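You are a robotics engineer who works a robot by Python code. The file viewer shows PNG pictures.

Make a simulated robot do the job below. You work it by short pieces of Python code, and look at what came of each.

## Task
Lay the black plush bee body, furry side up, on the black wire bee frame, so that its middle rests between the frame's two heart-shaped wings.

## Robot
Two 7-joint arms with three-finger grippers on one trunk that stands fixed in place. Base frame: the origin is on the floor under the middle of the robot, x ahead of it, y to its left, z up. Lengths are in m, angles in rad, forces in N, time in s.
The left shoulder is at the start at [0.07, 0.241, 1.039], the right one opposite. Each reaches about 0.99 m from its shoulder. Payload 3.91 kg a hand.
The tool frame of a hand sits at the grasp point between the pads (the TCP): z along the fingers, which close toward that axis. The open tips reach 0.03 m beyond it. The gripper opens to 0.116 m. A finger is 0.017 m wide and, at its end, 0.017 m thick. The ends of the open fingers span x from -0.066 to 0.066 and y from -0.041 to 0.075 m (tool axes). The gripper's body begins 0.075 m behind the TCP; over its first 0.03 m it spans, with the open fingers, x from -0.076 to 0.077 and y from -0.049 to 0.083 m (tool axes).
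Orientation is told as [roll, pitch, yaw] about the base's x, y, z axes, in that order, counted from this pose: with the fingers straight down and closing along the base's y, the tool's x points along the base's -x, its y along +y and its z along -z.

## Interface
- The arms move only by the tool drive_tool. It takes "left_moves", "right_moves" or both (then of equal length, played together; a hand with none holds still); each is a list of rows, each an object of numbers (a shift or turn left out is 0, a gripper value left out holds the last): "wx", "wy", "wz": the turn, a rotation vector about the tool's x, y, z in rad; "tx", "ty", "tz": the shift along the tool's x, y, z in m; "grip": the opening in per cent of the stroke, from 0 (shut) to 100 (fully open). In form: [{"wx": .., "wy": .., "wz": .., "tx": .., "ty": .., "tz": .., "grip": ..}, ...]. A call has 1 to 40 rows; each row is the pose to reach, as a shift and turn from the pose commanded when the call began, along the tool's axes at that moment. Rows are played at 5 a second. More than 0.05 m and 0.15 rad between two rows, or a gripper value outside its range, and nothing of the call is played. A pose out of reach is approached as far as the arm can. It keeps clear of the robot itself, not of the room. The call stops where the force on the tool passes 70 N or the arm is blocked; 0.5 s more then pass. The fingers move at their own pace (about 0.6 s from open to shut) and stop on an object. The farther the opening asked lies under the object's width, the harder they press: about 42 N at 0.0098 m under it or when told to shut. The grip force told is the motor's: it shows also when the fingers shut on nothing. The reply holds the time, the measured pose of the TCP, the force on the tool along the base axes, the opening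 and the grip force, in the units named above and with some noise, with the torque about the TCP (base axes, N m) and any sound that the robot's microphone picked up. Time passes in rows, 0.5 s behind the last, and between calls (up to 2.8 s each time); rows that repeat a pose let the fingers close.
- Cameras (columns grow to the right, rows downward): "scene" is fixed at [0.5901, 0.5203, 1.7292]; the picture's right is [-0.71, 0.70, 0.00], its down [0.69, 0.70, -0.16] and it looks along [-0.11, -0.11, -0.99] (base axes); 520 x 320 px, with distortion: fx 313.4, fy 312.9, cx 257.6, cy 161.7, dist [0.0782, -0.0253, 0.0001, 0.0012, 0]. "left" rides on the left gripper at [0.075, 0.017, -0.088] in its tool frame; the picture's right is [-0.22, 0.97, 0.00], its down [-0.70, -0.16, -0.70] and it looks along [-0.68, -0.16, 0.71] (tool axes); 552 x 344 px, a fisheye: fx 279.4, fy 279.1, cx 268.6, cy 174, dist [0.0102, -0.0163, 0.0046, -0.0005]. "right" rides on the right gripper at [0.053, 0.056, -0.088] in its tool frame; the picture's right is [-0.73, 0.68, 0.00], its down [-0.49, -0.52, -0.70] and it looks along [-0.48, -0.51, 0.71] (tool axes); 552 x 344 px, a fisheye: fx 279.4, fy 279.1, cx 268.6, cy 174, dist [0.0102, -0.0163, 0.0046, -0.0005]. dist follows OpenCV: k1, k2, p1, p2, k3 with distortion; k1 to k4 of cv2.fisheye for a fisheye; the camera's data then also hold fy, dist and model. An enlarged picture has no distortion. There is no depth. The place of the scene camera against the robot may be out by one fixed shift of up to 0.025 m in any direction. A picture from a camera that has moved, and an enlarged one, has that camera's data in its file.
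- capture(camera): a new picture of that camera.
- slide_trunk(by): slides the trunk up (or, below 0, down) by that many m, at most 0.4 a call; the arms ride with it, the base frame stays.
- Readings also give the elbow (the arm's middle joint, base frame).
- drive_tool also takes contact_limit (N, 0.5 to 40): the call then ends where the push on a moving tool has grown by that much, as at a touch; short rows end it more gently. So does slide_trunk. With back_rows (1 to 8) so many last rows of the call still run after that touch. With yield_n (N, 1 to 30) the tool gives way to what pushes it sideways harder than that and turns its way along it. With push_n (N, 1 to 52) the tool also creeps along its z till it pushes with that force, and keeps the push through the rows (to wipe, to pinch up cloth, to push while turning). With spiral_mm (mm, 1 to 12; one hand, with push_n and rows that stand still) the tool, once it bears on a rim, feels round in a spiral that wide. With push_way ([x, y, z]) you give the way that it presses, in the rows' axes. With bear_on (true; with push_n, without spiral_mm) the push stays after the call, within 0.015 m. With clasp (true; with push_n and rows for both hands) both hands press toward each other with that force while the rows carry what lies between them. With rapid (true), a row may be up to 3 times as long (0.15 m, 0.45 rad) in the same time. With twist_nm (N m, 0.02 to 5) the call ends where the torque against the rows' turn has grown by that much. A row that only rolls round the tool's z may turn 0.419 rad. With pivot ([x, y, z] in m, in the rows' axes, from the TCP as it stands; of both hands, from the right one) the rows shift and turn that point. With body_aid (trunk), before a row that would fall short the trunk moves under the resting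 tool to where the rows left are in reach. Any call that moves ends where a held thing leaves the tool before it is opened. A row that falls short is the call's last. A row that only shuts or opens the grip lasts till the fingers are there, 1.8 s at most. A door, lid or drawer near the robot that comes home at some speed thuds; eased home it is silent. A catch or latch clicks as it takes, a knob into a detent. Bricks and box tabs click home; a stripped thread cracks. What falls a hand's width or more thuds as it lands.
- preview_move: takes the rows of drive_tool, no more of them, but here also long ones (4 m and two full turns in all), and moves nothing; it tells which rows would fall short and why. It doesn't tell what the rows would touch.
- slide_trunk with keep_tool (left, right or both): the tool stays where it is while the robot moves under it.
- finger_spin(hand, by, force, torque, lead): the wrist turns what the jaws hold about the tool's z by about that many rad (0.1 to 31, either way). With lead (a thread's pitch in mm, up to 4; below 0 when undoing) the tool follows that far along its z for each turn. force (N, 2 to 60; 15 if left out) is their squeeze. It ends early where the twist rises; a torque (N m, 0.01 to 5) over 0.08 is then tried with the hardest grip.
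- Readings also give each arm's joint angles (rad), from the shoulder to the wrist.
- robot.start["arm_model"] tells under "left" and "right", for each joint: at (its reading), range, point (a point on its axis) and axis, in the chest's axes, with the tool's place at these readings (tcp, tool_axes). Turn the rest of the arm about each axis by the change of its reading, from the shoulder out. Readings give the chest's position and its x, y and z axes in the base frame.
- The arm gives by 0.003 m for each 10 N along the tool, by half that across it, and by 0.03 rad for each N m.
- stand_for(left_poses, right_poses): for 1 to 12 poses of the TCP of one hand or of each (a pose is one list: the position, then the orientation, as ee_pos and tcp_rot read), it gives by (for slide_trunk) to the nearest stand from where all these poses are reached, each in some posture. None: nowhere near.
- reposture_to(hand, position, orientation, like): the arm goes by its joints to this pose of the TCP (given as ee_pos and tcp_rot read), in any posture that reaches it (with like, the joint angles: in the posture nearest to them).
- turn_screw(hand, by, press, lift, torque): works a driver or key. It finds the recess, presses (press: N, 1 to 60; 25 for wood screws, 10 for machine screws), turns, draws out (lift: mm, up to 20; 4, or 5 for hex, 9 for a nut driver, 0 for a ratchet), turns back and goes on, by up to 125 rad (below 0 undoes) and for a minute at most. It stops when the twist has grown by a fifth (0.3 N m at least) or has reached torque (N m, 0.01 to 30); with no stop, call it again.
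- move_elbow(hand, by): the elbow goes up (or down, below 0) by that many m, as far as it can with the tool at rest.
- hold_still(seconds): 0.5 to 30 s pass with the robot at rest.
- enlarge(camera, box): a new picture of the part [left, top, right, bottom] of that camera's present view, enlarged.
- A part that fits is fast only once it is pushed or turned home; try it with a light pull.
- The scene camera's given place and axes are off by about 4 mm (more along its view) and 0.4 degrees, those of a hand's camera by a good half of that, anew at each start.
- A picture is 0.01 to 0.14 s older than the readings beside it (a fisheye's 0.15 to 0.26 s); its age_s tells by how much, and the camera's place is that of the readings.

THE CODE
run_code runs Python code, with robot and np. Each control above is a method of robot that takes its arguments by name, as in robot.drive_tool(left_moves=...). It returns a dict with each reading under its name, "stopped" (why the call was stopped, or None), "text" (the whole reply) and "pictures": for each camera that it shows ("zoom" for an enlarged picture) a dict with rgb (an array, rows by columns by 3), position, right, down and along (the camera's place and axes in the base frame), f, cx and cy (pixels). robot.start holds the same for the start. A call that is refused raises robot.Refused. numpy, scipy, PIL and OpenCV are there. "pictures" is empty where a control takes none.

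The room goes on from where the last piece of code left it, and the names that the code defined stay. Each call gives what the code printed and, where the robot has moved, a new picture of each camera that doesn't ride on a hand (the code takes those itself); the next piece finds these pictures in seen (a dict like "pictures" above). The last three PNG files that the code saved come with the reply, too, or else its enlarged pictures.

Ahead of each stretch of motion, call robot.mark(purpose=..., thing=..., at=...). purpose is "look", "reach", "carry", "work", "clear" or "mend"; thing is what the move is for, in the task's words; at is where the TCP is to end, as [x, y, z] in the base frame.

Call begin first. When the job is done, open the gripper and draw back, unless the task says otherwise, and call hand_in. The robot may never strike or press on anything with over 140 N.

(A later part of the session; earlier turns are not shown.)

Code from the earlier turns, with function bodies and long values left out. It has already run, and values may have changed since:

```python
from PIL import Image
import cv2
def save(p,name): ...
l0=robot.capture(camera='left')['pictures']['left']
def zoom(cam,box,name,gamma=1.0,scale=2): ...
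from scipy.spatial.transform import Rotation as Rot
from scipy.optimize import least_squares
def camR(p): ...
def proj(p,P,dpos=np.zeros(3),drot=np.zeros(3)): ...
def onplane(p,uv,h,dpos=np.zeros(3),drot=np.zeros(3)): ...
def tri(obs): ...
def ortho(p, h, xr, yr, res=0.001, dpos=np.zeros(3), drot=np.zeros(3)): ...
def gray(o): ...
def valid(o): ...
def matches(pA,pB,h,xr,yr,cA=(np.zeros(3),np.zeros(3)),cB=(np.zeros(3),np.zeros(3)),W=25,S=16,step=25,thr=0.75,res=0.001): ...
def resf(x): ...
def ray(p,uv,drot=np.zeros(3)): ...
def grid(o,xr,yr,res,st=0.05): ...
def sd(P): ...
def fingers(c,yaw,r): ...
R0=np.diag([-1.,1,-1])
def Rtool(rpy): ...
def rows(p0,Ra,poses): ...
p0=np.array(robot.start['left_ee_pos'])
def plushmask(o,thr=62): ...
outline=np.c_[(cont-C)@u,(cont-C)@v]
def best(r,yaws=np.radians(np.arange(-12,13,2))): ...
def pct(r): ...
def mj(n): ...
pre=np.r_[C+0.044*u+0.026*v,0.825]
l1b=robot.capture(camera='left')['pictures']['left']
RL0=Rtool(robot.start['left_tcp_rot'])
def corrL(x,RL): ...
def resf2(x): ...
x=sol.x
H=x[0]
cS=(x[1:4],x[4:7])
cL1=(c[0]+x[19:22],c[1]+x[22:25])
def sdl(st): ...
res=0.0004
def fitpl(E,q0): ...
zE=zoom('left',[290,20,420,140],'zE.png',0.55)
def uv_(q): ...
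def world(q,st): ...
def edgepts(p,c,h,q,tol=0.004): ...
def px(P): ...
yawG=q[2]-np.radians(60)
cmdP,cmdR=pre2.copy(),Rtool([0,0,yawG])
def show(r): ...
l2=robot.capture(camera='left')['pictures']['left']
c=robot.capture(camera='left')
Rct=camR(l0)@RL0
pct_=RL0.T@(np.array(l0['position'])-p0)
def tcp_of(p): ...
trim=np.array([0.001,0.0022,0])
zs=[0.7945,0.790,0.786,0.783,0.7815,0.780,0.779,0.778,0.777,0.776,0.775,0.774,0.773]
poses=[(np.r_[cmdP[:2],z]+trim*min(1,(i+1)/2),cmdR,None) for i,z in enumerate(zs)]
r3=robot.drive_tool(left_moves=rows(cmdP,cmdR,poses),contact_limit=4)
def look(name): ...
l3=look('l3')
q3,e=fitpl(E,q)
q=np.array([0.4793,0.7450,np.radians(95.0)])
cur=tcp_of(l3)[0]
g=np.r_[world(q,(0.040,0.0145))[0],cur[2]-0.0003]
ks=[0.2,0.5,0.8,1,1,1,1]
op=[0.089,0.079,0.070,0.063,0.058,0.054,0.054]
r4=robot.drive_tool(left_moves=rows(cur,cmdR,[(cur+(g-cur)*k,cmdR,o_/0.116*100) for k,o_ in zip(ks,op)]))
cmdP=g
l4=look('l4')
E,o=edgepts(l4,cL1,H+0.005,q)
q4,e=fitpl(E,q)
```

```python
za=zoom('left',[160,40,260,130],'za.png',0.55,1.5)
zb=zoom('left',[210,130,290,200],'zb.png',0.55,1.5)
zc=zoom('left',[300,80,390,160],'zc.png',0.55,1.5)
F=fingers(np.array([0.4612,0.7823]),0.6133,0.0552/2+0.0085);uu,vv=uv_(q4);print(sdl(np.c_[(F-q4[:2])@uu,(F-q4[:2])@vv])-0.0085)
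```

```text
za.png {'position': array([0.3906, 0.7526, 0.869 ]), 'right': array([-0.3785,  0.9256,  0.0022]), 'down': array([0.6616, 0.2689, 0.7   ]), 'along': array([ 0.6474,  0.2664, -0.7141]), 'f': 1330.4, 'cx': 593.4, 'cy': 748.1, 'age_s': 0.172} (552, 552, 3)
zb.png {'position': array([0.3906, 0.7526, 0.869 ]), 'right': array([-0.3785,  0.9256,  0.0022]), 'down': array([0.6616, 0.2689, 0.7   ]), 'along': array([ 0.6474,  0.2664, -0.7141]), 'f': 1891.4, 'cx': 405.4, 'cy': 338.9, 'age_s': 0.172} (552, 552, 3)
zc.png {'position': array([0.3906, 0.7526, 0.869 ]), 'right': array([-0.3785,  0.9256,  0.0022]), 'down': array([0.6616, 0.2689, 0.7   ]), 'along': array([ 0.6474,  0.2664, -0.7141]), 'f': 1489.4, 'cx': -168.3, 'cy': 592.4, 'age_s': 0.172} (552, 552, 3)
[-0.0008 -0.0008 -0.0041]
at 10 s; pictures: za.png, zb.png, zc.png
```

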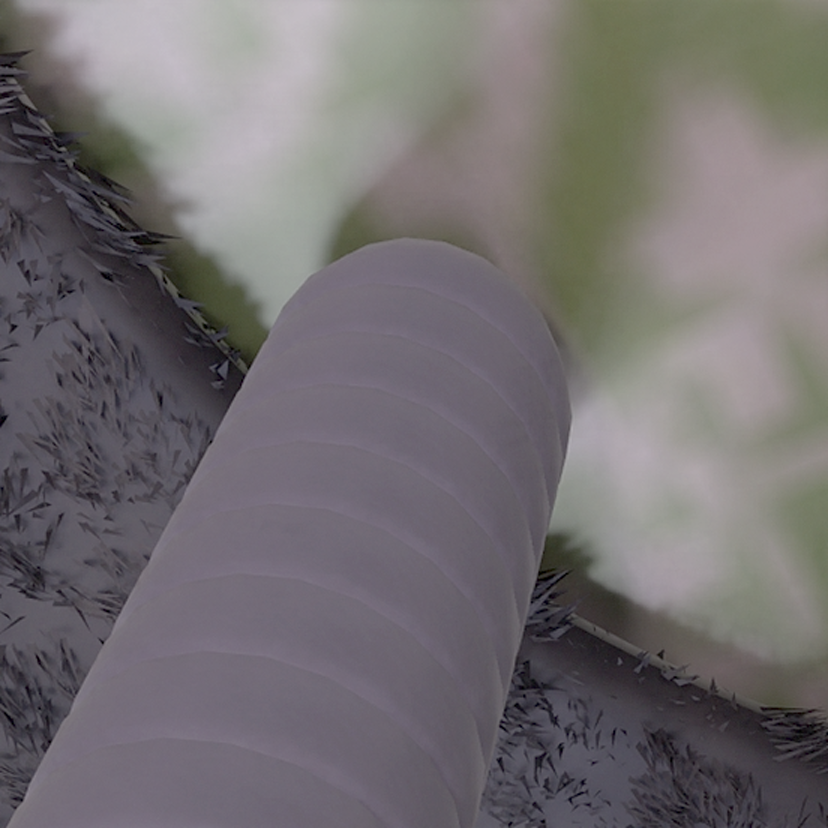

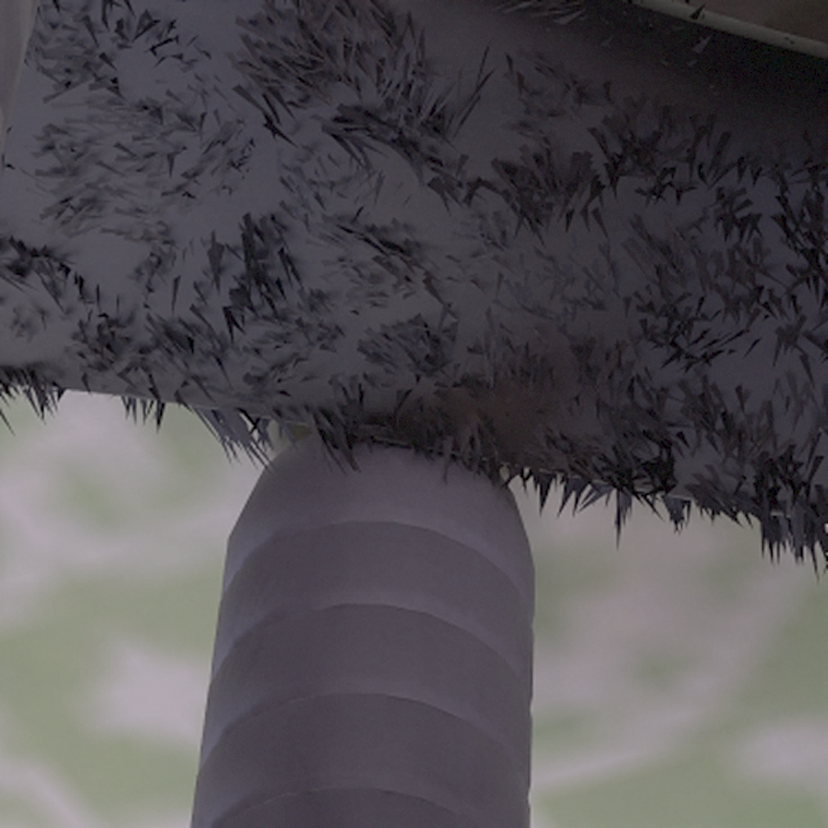

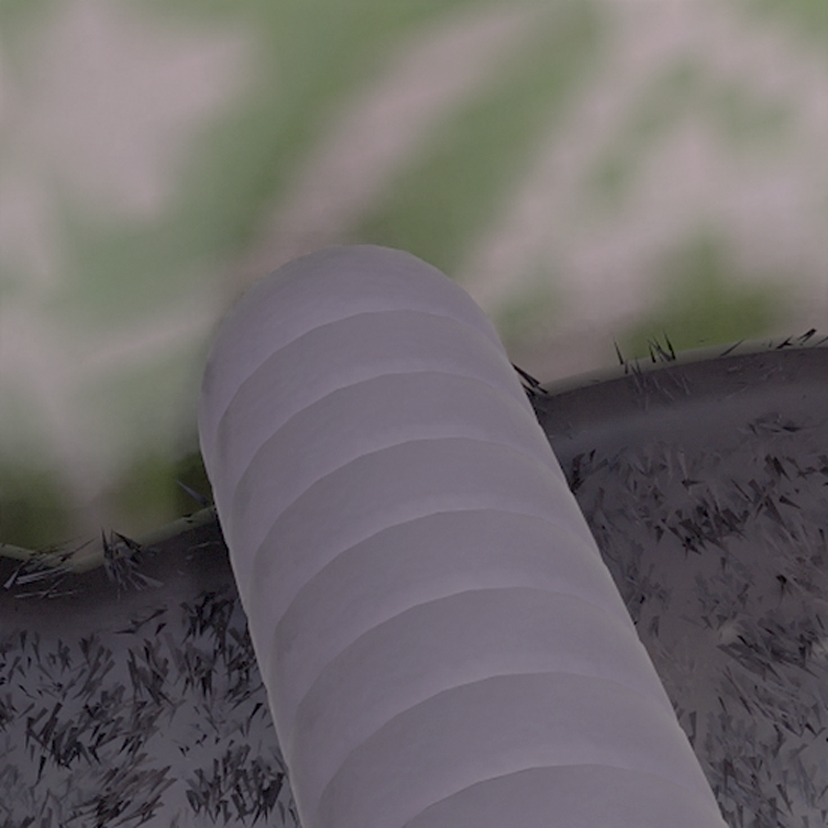

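```python
robot.mark(purpose='carry',thing='black plush bee body',at=[0.657,0.498,0.789])
gp=0.0508/0.116*100
dz=[0,0.001,0.003,0.007,0.013,0.020,0.026,0.029]
r5=robot.drive_tool(left_moves=[dict(tz=-d,grip=gp) for d in dz]);show(r5);cmdP=cmdP+[0,0,dz[-1]]
l5=look('l5')
```

```text
stopped in row 8 (left hand): the held thing left the tool; the commanded pose is now the measured one
time: 12.8
left_ee_pos: [0.4594, 0.7828, 0.808]
left_tcp_rot: [0.003, 0.003, 0.611]
left_ft_force: [0.0, 1.2, 0.6]
left_ft_torque: [0.0, 0.01, -0.02]
left_opening: 0.0507
left_grasp_force: 0.0
left_joint angles: [2.199, 0.531, -0.93, 1.201, 0.911, -1.244, -0.295]
left_elbow: [0.3292, 0.453, 1.2039]
left joints allow a turn about the tool's z of: [3.665, -3.316]
stopped in row 8 (left hand): the held thing left the tool; the commanded pose is now the measured one
tcp (array([0.4599, 0.7835, 0.8078]), array([0.0053, 0.0043, 0.6106]))
at 13 s; pictures: scene, l5.png
```

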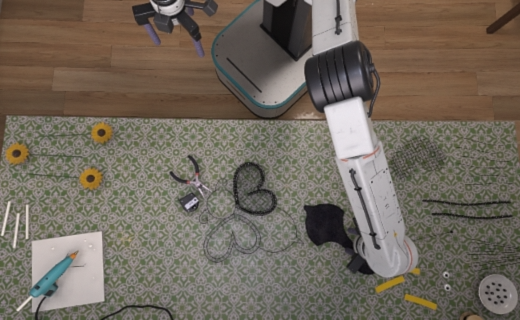

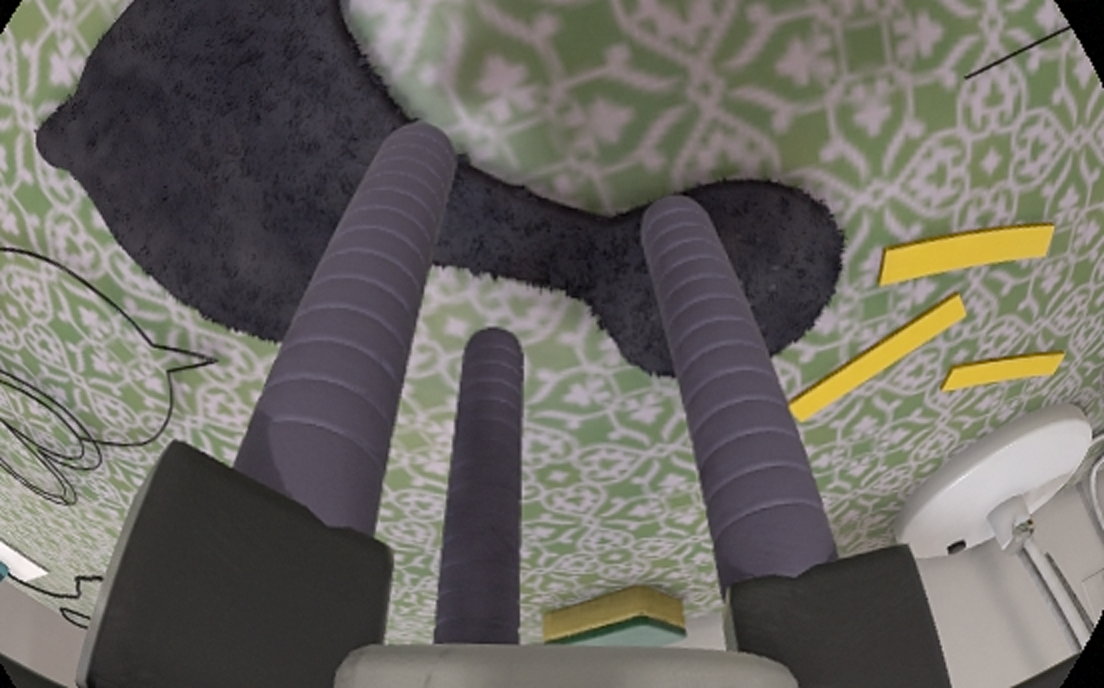

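```python
E,o=edgepts(l5,cL1,H+0.005,q);q5,e=fitpl(E,q);print(q5[:2],np.degrees(q5[2]),e,len(E))
# head circle from the outline
hp=outline[outline[:,0]>0.078];so=least_squares(lambda c:np.linalg.norm(hp-c[:2],axis=1)-c[2],[0.109,0,0.043]);hc=so.x;print('head',hc,np.std(so.fun),world(q5,hc[:2]))
ang=np.degrees(np.arctan2(outline[:,1]-hc[1],outline[:,0]-hc[0]));rad=np.linalg.norm(outline-hc[:2],axis=1)
print([(a,round(float(np.median(rad[(np.abs(ang-a)<4)&(rad<0.06)])),4)) for a in range(-150,151,15)])
# plane sweep between two sharp zooms: fur top and cloth
zn=robot.enlarge(camera='left',box=[210,50,340,170])['pictures']['zoom']
def hp_(o): g=o.astype(np.float32).mean(-1);return cv2.GaussianBlur(g,(0,0),1.5)-cv2.GaussianBlur(g,(0,0),14)
def shift(pA,pB,h,cx,cy,W,S=0.005,r=0.0002):
    A=hp_(ortho(pA,h,(cx-W,cx+W-1e-9),(cy-W,cy+W-1e-9),r,*cL1));B=hp_(ortho(pB,h,(cx-W-S,cx+W+S-1e-9),(cy-W-S,cy+W+S-1e-9),r,*cL1))
    c=cv2.matchTemplate(B,A,cv2.TM_CCOEFF_NORMED);a,b=np.unravel_index(c.argmax(),c.shape);return np.array([a*r-S,b*r-S,c.max()])
for pA,pB,n in((l1b,l2,'1-2'),(l1b,l3,'1-3'),(zE,l3,'zE-3'),(zE,zn,'zE-zn')):
    print(n,'cloth',shift(pA,pB,H,0.442,0.775,0.01),'fur',[shift(pA,pB,H+t_,0.476,0.765,0.01) for t_ in(0.004,0.008)])
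Image.fromarray(cv2.resize((255*(zn['rgb']/255.)**0.55).astype(np.uint8),None,fx=1.5,fy=1.5)).save('zn.png')
zh=zoom('left',[345,75,435,165],'zh.png',0.55,1.5)
```

```text
[0.4768 0.7451] 94.8454069722674 0.0005976070133879147 1263
head [0.1097 0.0007 0.0427] 0.0012102909922733851 [[0.4668 0.8544]]
[(-150, 0.0452), (-135, 0.0422), (-120, 0.043), (-105, 0.044), (-90, 0.0435), (-75, 0.0431), (-60, 0.0421), (-45, 0.0417), (-30, 0.0419), (-15, 0.0412), (0, 0.0421), (15, 0.0423), (30, 0.043), (45, 0.0443), (60, 0.0444), (75, 0.044), (90, 0.0425), (105, 0.0414), (120, 0.0411), (135, 0.0411), (150, 0.0433)]
1-2 cloth [-0.001  -0.0012  0.9598] fur [array([ 0.0004, -0.0028,  0.5516]), array([-0.0014, -0.0014,  0.5699])]
1-3 cloth [ 0.0004 -0.0004  0.9452] fur [array([ 0.0026, -0.002 ,  0.5448]), array([ 0.0004, -0.0004,  0.5278])]
zE-3 cloth [ 0.0004 -0.001   0.9521] fur [array([ 0.0024, -0.0026,  0.6204]), array([ 0.0002, -0.0012,  0.5974])]
zE-zn cloth [ 0.0004 -0.0008  0.5777] fur [array([ 0.0036, -0.0036,  0.2676]), array([-0.002 , -0.0004,  0.4269])]
zh.png {'position': array([0.3897, 0.7542, 0.8967]), 'right': array([-0.3759,  0.9266,  0.0022]), 'down': array([0.6658, 0.2685, 0.6962]), 'along': array([ 0.6445,  0.2632, -0.7179]), 'f': 1278.7, 'cx': -358.5, 'cy': 568.2, 'age_s': 0.19} (552, 552, 3)
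at 13 s; pictures: zn.png, zh.png
```

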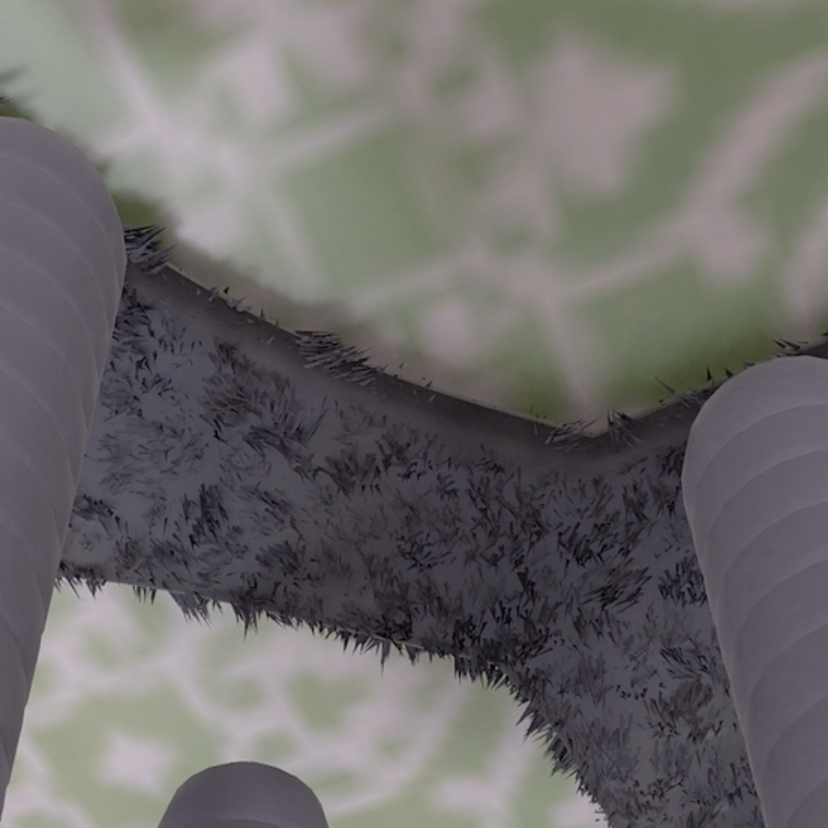

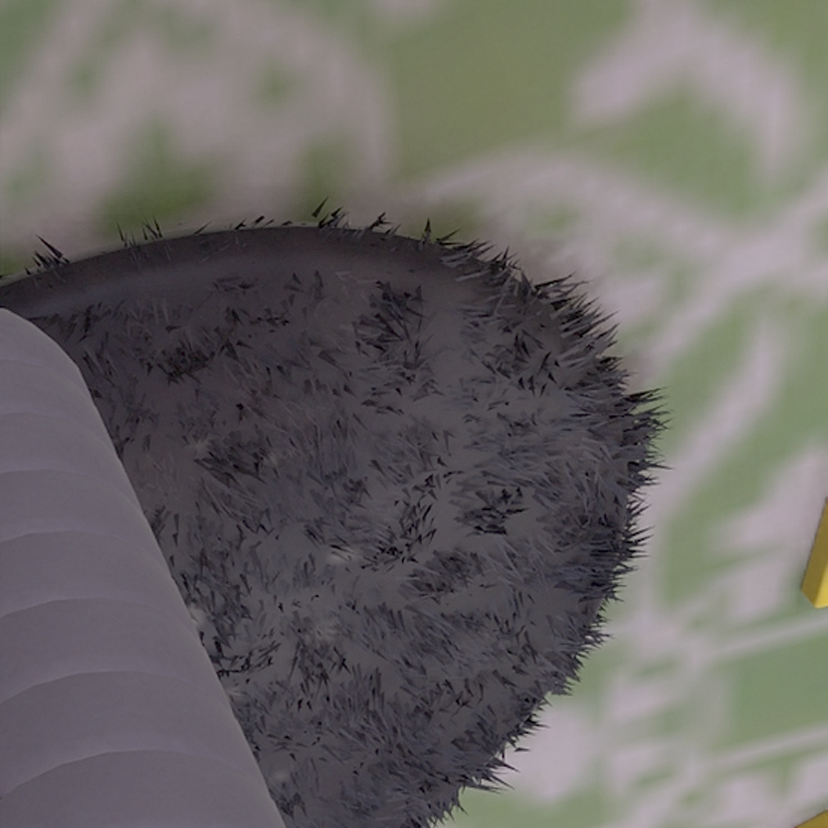

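```python
q=np.array([0.4775,0.7450,np.radians(94.85)]);HC=world(q,hc[:2])[0];print(HC)
cur,rp=tcp_of(l5);curR=Rtool(rp)
yawH=q[2]-np.radians(80)
FH=np.array([0.667,0.428]);dyaw=np.radians(-69.5)-q[2]
seq=[(np.r_[HC,0.795],Rtool([0,0,yawH]),None),(np.r_[HC,0.774],Rtool([0,0,yawH]),None),(np.r_[HC,0.82],Rtool([0,0,yawH]),None)]
for k in np.linspace(0.1,1,10): seq.append((np.r_[HC+(FH-HC)*k,0.825],Rtool([0,0,yawH+dyaw*k]),None))
seq.append((np.r_[FH,0.785],Rtool([0,0,yawH+dyaw]),None))
print(robot.preview_move(left_moves=rows(cur,curR,seq))['text'])
```

```text
[0.4675 0.8543]
left hand would fall short: row 13, 14 (row 13: the arm would meet the other arm; short by 0.002 m and 0.244 rad; another posture of the arm reaches the last pose; with body_aid the robot looks for a place from which the rows are in reach)
at 13 s; pictures: scene
```

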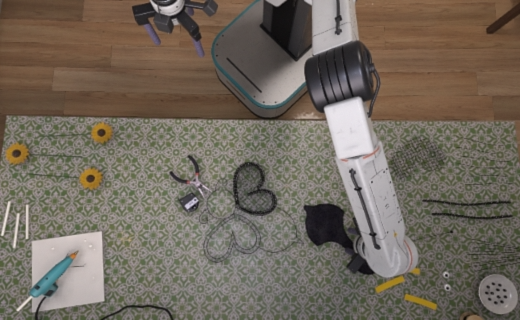

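```python
for off,dy in((20,dyaw),(30,dyaw),(-90,dyaw+2*np.pi)):
    yawH=q[2]+np.radians(off)
    seq=[(np.r_[HC,0.795],Rtool([0,0,yawH]),None),(np.r_[HC,0.774],Rtool([0,0,yawH]),None),(np.r_[HC,0.82],Rtool([0,0,yawH]),None)]
    for k in np.linspace(0.1,1,10): seq.append((np.r_[HC+(FH-HC)*k,0.825],Rtool([0,0,yawH+dy*k]),None))
    seq.append((np.r_[FH,0.785],Rtool([0,0,yawH+dy]),None));seq.append((np.r_[FH,0.9],Rtool([0,0,yawH+dy]),None))
    print(off,robot.preview_move(left_moves=rows(cur,curR,seq))['text'])
```

```text
20 every row is in reach
30 every row is in reach
-90 left hand would fall short: row 13, 15 (row 13: joint 7 at its end (1 is at the shoulder); short by 0.008 m and 0.052 rad; another posture of the arm reaches the last pose; with body_aid the robot looks for a place from which the rows are in reach)
at 13 s; pictures: scene
```

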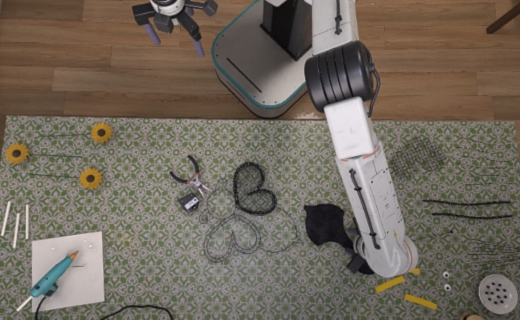

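```python
yawH=q[2]+np.radians(22);tgt=np.r_[HC,0.793]
robot.mark(purpose='mend',thing='black plush bee body',at=[float(HC[0]),float(HC[1]),0.778])
def prof(n,a=3):
    w=np.minimum(1,np.minimum(np.arange(1,n+1),np.arange(n,0,-1))/(a+1.));return np.cumsum(w)/w.sum()
poses=[]
for k in prof(14):
    p=cur+(tgt-cur)*k;p[2]=cur[2]+(tgt[2]-cur[2])*k**3
    poses.append((p,Rtool(rp+(np.array([0,0,yawH])-rp)*k),(0.0508+(0.104-0.0508)*min(1,k*1.3))/0.116*100))
r6=robot.drive_tool(left_moves=rows(cur,curR,poses));show(r6);cmdP,cmdR=tgt,Rtool([0,0,yawH]);print(tgt,yawH)
l6=look('l6')
def corr(l): 
    c=corrL(x,Rtool(tcp_of(l)[1]));return (c[0]+[0,0,x[21]],c[1])
def check(l,r,q,h=None):
    E,o=edgepts(l,corr(l),H+0.005 if h is None else h,q);q1,e=fitpl(E,q);print('fit',q1[:2],np.degrees(q1[2]),e,len(E),'head',world(q1,hc[:2]))
    vis=(255*(o/255.)**0.6).astype(np.uint8);cv2.polylines(vis,[px(world(q,outline))],True,(255,255,0),1)
    t_,r_=tcp_of(l)
    for f in px(fingers(t_[:2],r_[2],r['left_opening']/2+0.0085)): cv2.circle(vis,tuple(int(a) for a in f),int(0.0085/res),(0,0,255),2)
    Image.fromarray(vis).save('vis.png');return q1
q6=check(l6,r6,q)
```

```text
None
time: 15.9
left_ee_pos: [0.4674, 0.8549, 0.7934]
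left_tcp_rot: [0.003, 0.003, 2.036]
left_ft_force: [0.2, 0.1, -0.4]
left_ft_torque: [0.0, -0.01, 0.01]
left_opening: 0.1038
left_grasp_force: 0.1
left_joint angles: [1.967, 0.712, -0.939, 0.78, 1.108, -1.478, 1.232]
left_elbow: [0.322, 0.503, 1.1238]
left joints allow a turn about the tool's z of: [4.712, -1.745]
[0.4675 0.8543 0.793 ] 2.0394172309553737
tcp (array([0.467 , 0.8531, 0.7909]), array([0.0059, 0.0015, 2.0362]))
fit [0.4784 0.7437] 95.51780917460687 0.0006832636716179034 594 head [[0.4672 0.8529]]
at 16 s; pictures: scene, l6.png, vis.png
```

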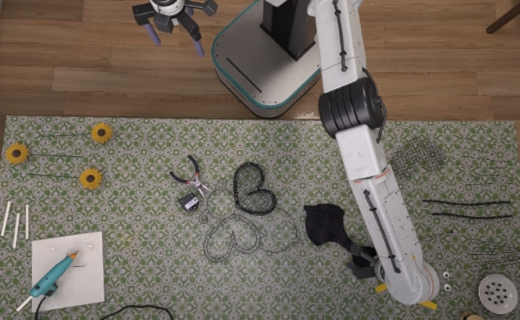

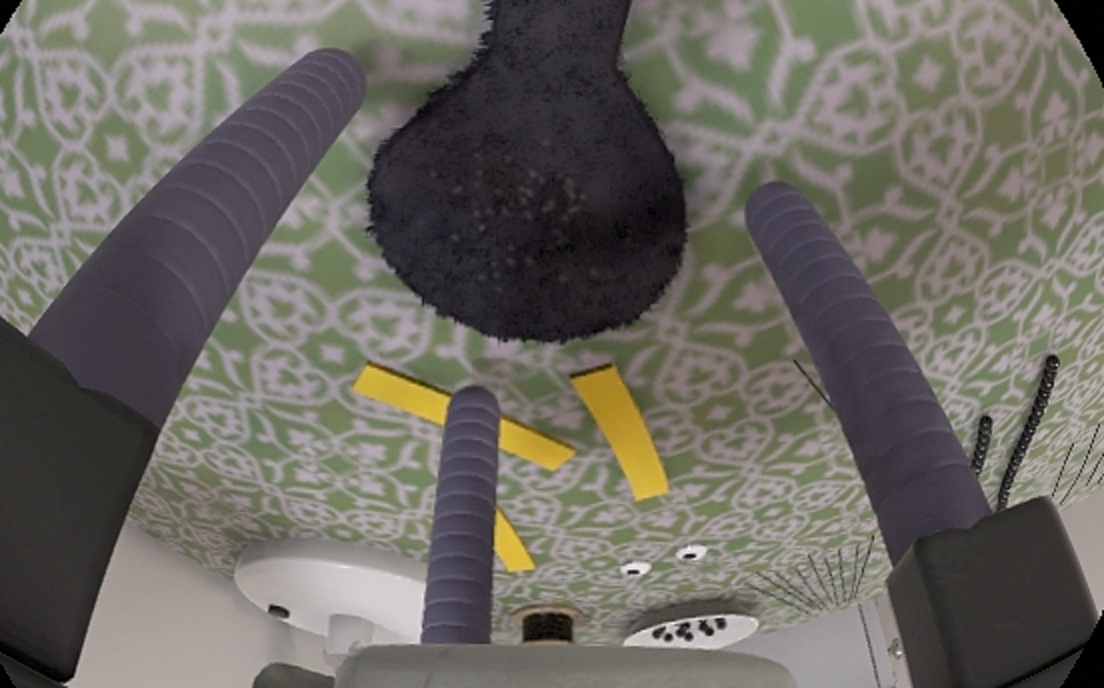

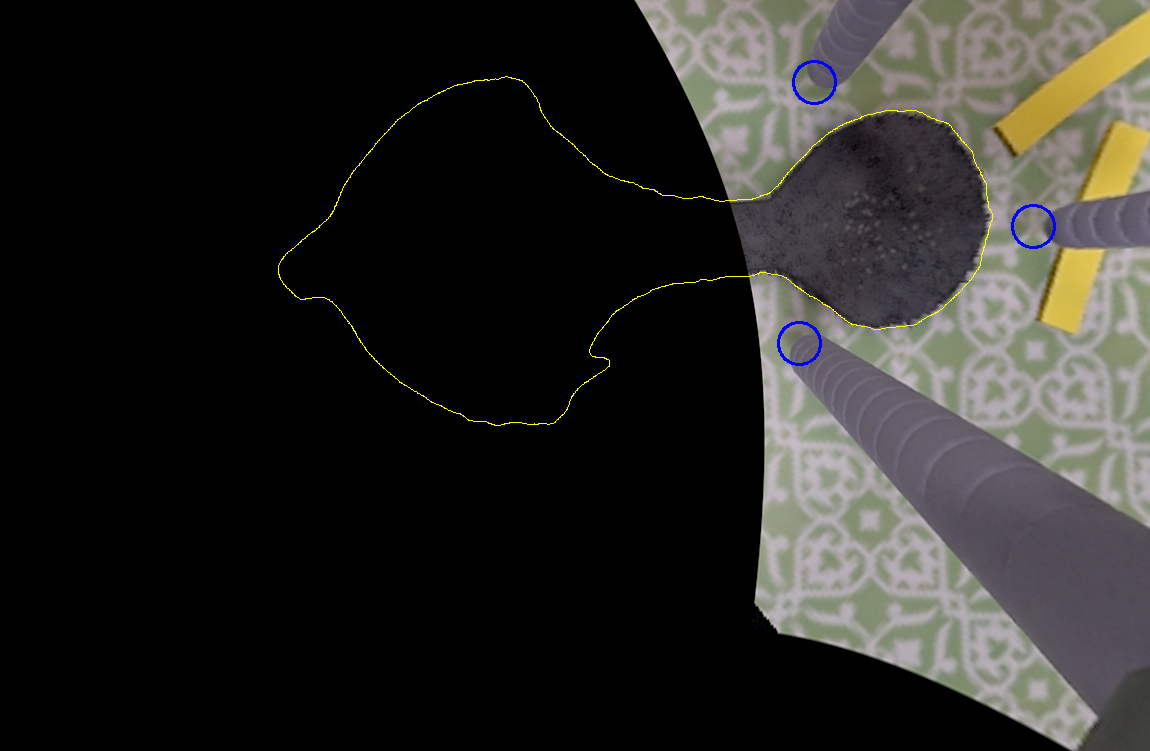

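```python
r7=robot.drive_tool(left_moves=[dict(tz=d) for d in(0.002,0.004,0.005,0.005,0.005,0.005)],push_n=7,bear_on=True);show(r7)
l7=look('l7');q7=check(l7,r7,q)
```

```text
None
time: 17.2
left_ee_pos: [0.4699, 0.8543, 0.7796]
left_tcp_rot: [-0.001, 0.001, 2.035]
left_ft_force: [-1.0, 2.6, 9.2]
left_mean force: [0.18, 0.53, 3.94]
left_still pressing with: 7
left_ft_torque: [-0.07, 0.04, -0.03]
left_opening: 0.1038
left_grasp_force: 0.0
left_joint angles: [1.939, 0.719, -0.918, 0.777, 1.107, -1.452, 1.218]
left_elbow: [0.3191, 0.5047, 1.1166]
left joints allow a turn about the tool's z of: [4.712, -1.745]
tcp (array([0.4686, 0.8532, 0.7786]), array([ 0.0022, -0.0021,  2.0349]))
fit [0.4786 0.7453] 94.85765727236472 0.0006083881797868714 598 head [[0.4687 0.8546]]
at 17 s; pictures: scene, l7.png, vis.png
```

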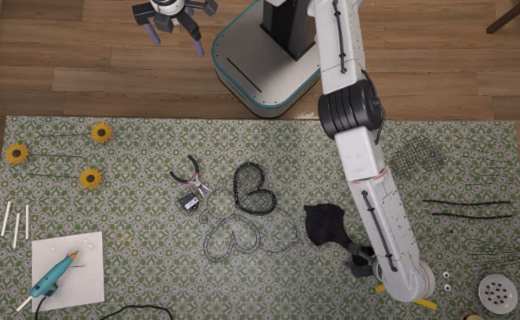

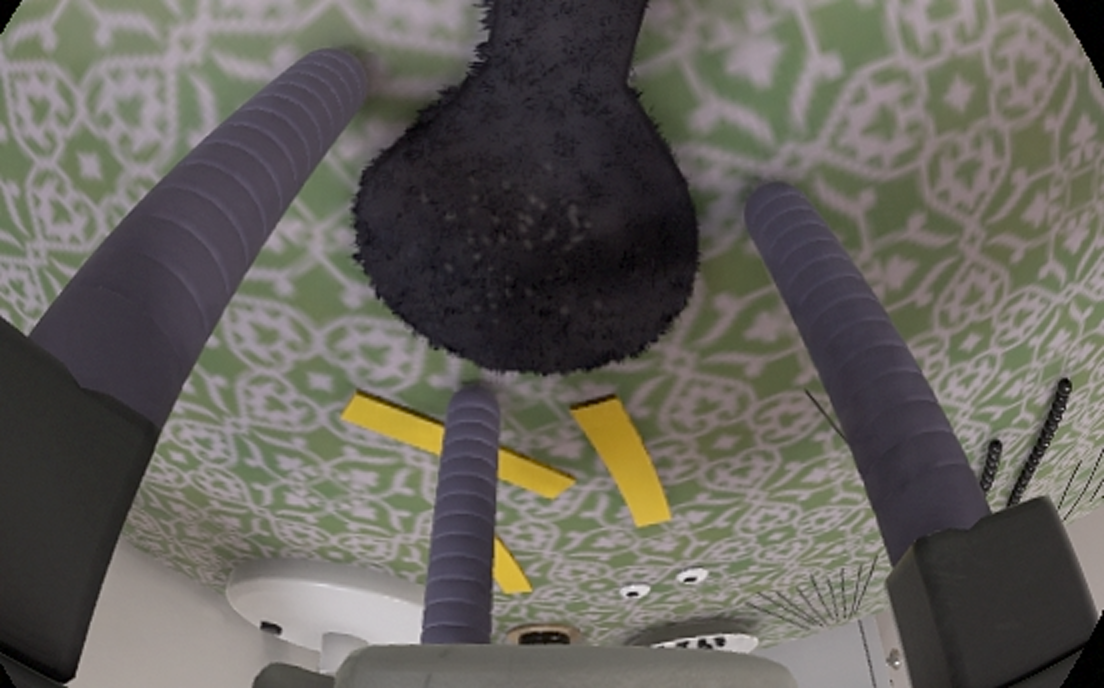

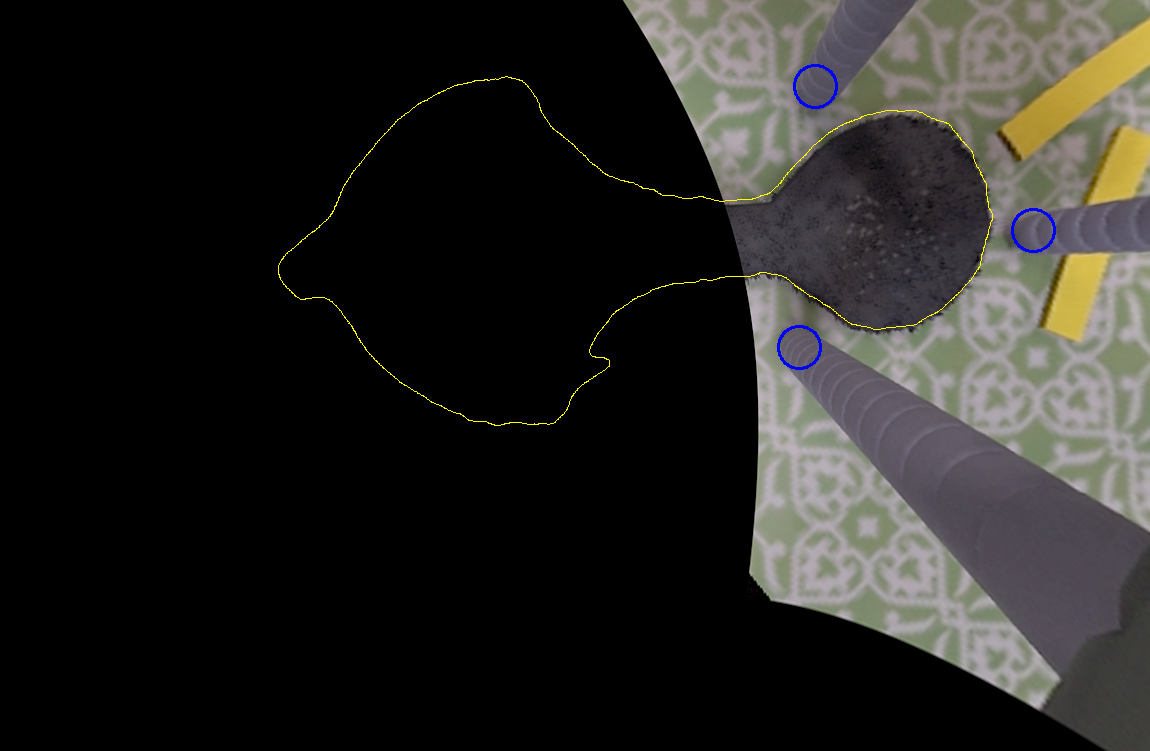

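```python
op=[0.094,0.086,0.079,0.074,0.074]
r8=robot.drive_tool(left_moves=[dict(grip=o_/0.116*100) for o_ in op],push_n=7);show(r8)
l8=look('l8');q8=check(l8,r8,q)
zb8=zoom('left',[205,145,285,215],'zb8.png',0.55,1.5)
```

```text
None
time: 19.3
left_ee_pos: [0.4696, 0.8539, 0.7796]
left_tcp_rot: [0.0, 0.0, 2.038]
left_ft_force: [-0.8, -1.3, 3.4]
left_mean force: [-0.44, -1.18, 6.88]
left_ft_torque: [0.09, 0.08, 0.03]
left_opening: 0.0776
left_grasp_force: 16.6
left_joint angles: [1.941, 0.721, -0.916, 0.778, 1.105, -1.452, 1.222]
left_elbow: [0.3191, 0.5047, 1.1166]
left joints allow a turn about the tool's z of: [4.538, -1.745]
tcp (array([0.4677, 0.8523, 0.777 ]), array([0.0022, 0.0001, 2.0392]))
fit [0.478  0.7427] 95.03341342090883 0.0007978930472146517 439 head [[0.4677 0.852 ]]
zb8.png {'position': array([0.4867, 0.7782, 0.8656]), 'right': array([-0.9706, -0.2409,  0.0001]), 'down': array([-0.1721,  0.6935,  0.6996]), 'along': array([-0.1686,  0.679 , -0.7145]), 'f': 1888.4, 'cx': 440.0, 'cy': 234.0, 'age_s': 0.189} (552, 552, 3)
at 19 s; pictures: scene, l8.png, vis.png, zb8.png
```

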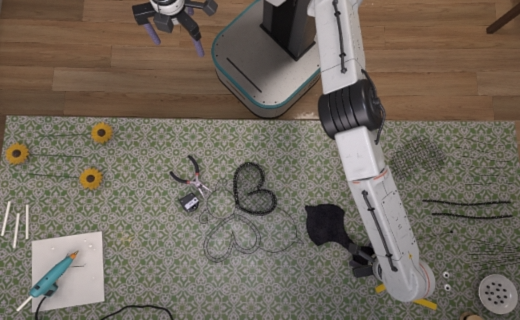

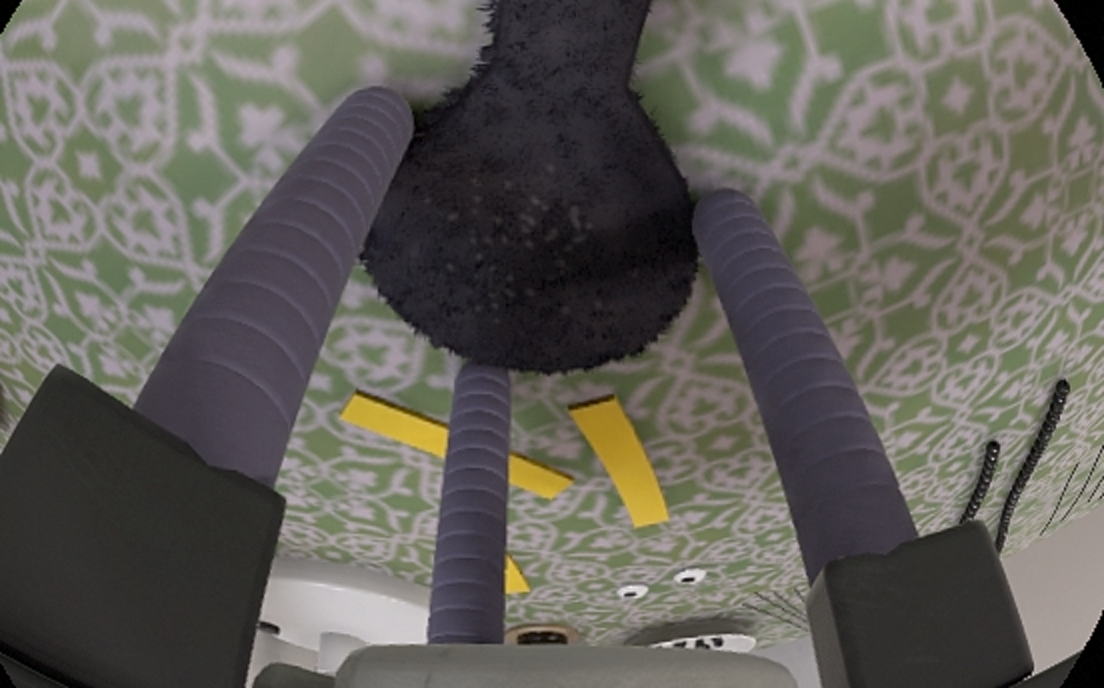

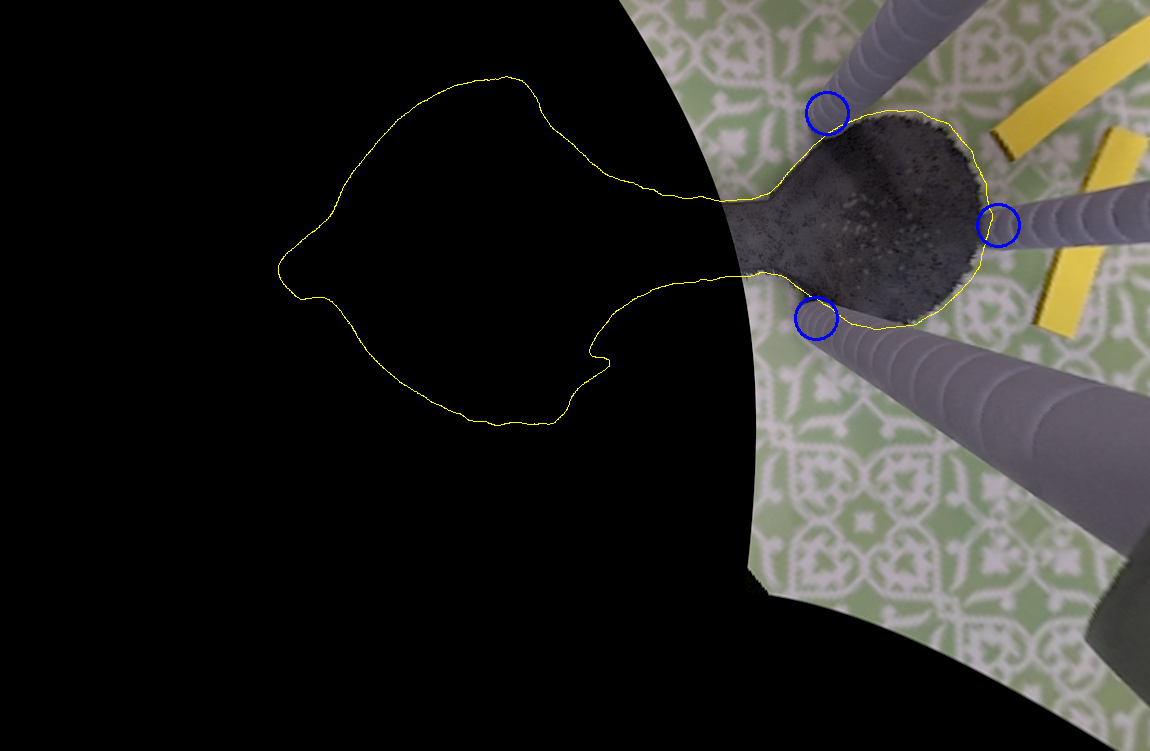

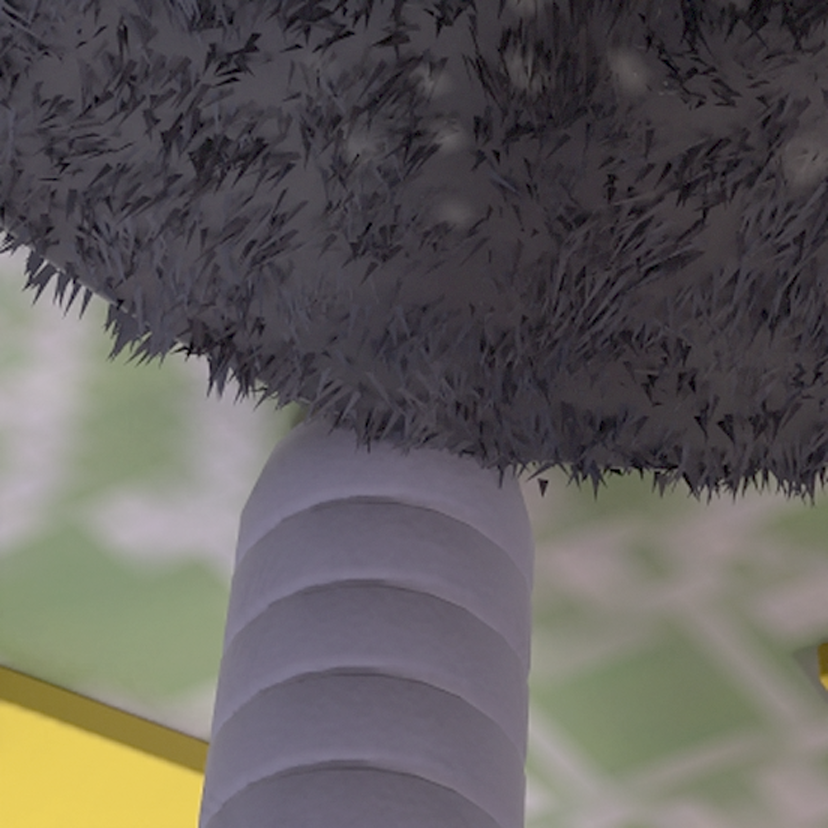

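```python
zS8=robot.enlarge(camera='scene',box=[185,150,385,285])['pictures']['zoom']
robot.mark(purpose='carry',thing='black plush bee body',at=[0.667,0.428,0.789])
dz=[0.0015,0.004,0.008,0.014,0.021,0.028,0.033,0.035]
r9=robot.drive_tool(left_moves=[dict(tz=-d) for d in dz]);show(r9)
l9=look('l9')
zb9=zoom('left',[205,145,285,215],'zb9.png',0.55,1.5)
zS9=zoom('scene',[185,150,385,285],'zS9.png',0.8,2)
```

```text
None
time: 21.4
left_ee_pos: [0.4671, 0.8553, 0.8122]
left_tcp_rot: [0.002, 0.0, 2.038]
left_ft_force: [0.2, 0.3, -0.5]
left_ft_torque: [0.0, 0.03, 0.01]
left_opening: 0.0776
left_grasp_force: 16.7
left_joint angles: [2.012, 0.707, -0.949, 0.789, 1.082, -1.494, 1.246]
left_elbow: [0.3149, 0.5007, 1.1344]
left joints allow a turn about the tool's z of: [4.538, -1.745]
tcp (array([0.4691, 0.8531, 0.812 ]), array([0.0028, 0.0007, 2.038 ]))
zb9.png {'position': array([0.4881, 0.7791, 0.9006]), 'right': array([-0.9709, -0.2397,  0.0005]), 'down': array([-0.171 ,  0.6943,  0.699 ]), 'along': array([-0.168 ,  0.6786, -0.7151]), 'f': 1888.4, 'cx': 440.0, 'cy': 234.0, 'age_s': 0.177} (552, 552, 3)
zS9.png {'position': array([0.5901, 0.5203, 1.7292]), 'right': array([-0.713 ,  0.7011,  0.    ]), 'down': array([ 0.6925,  0.7043, -0.1564]), 'along': array([-0.1097, -0.1116, -0.9877]), 'f': 752.5, 'cx': 195.8, 'cy': 28.0, 'age_s': 0.041} (321, 520, 3)
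at 21 s; pictures: scene, l9.png, zb9.png, zS9.png
```

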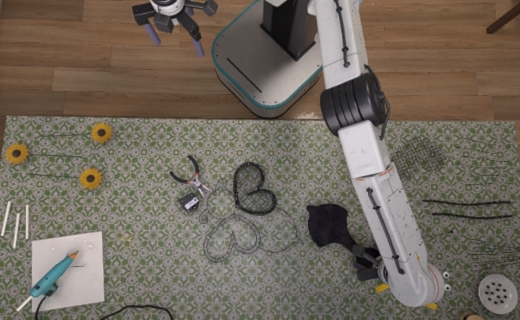

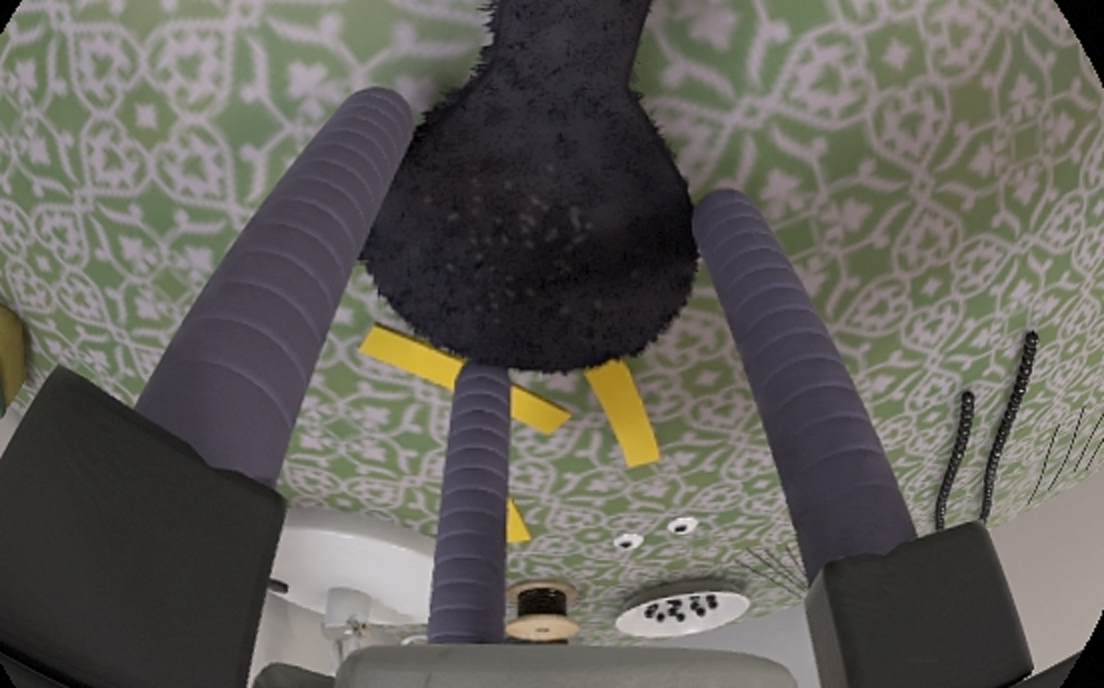

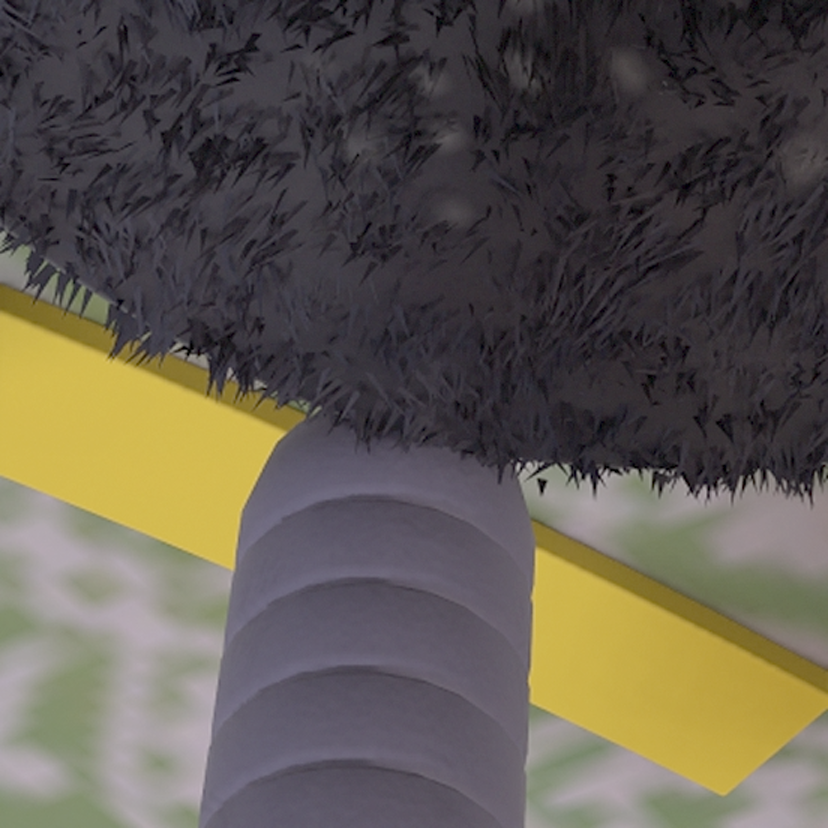

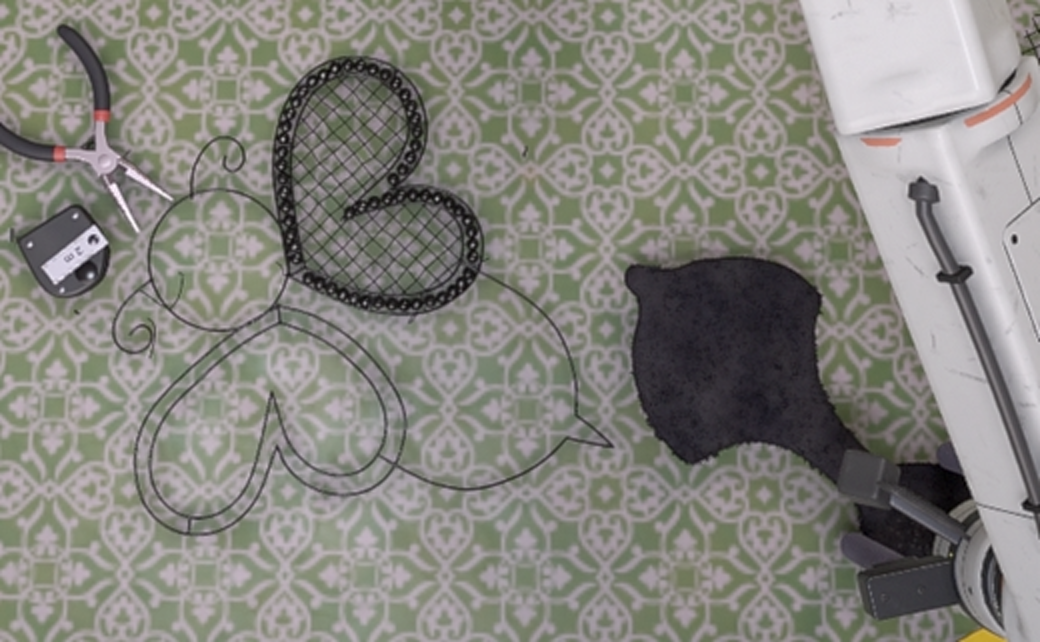

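```python
hF=H+0.006
ring=onplane(zS9,np.array([(218,188),(149,260),(222,330),(289,268),(168,210),(170,311),(270,308)])/2,hF,*cS)[:,:2]
fc=least_squares(lambda c:np.linalg.norm(ring-c[:2],axis=1)-c[2],[0.667,0.428,0.045]).x
P=onplane(zS9,np.array([(613,446),(481,272),(393,463),(346,215),(272,393)])/2,hF,*cS)[:,:2]
ax=(P[0]-fc[:2]);ax/=np.linalg.norm(ax);bx=np.array([-ax[1],ax[0]]);print(fc,np.degrees(np.arctan2(ax[1],ax[0])),np.c_[(P-fc[:2])@ax,(P-fc[:2])@bx])
xr=(0.38,0.68);yr=(0.50,0.96)
E,o=edgepts(zS9,cS,H+0.038,q);q9,e=fitpl(E,q);print(q9[:2],np.degrees(q9[2]),e,world(q9,hc[:2]))
qT=np.r_[0,0,np.arctan2(-ax[1],-ax[0])];qT[:2]=fc[:2]+0.002*ax-world(qT,(hc[0],0))[0]
xr=(0.46,0.84);yr=(0.28,0.74)
o=ortho(zS9,hF,xr,yr,res,*cS);vis=o.copy();cv2.polylines(vis,[px(world(qT,outline))],True,(255,255,0),1)
cur=np.array([0.468,0.854,0.812]);yaw9=2.038
uu,vv=uv_(q9);gl=np.array([(cur[:2]-q9[:2])@uu,(cur[:2]-q9[:2])@vv]);TP=world(qT,gl)[0];yawT=yaw9+qT[2]-q9[2];print(qT,gl,TP,yawT)
for f in px(fingers(TP,yawT,0.0776/2+0.0085)): cv2.circle(vis,tuple(int(a) for a in f),int(0.0085/res),(0,0,255),2)
cv2.circle(vis,tuple(int(a) for a in px(qT[:2])[0]),4,(255,0,0),-1)
Image.fromarray(vis).save('vis.png')
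```

```text
[0.6658 0.43   0.0457] 110.42932929791745 [[ 0.2786 -0.    ]
 [ 0.157   0.064 ]
 [ 0.1563 -0.0688]
 [ 0.0622  0.0601]
 [ 0.0679 -0.0622]]
[0.476  0.7473] 94.7812385913459 0.0009274629155527432 [[0.4661 0.8566]]
[ 0.6268  0.5348 -1.2142] [ 0.107  -0.0009] [0.6632 0.4341] -0.830481949109394
at 21 s; pictures: vis.png
```

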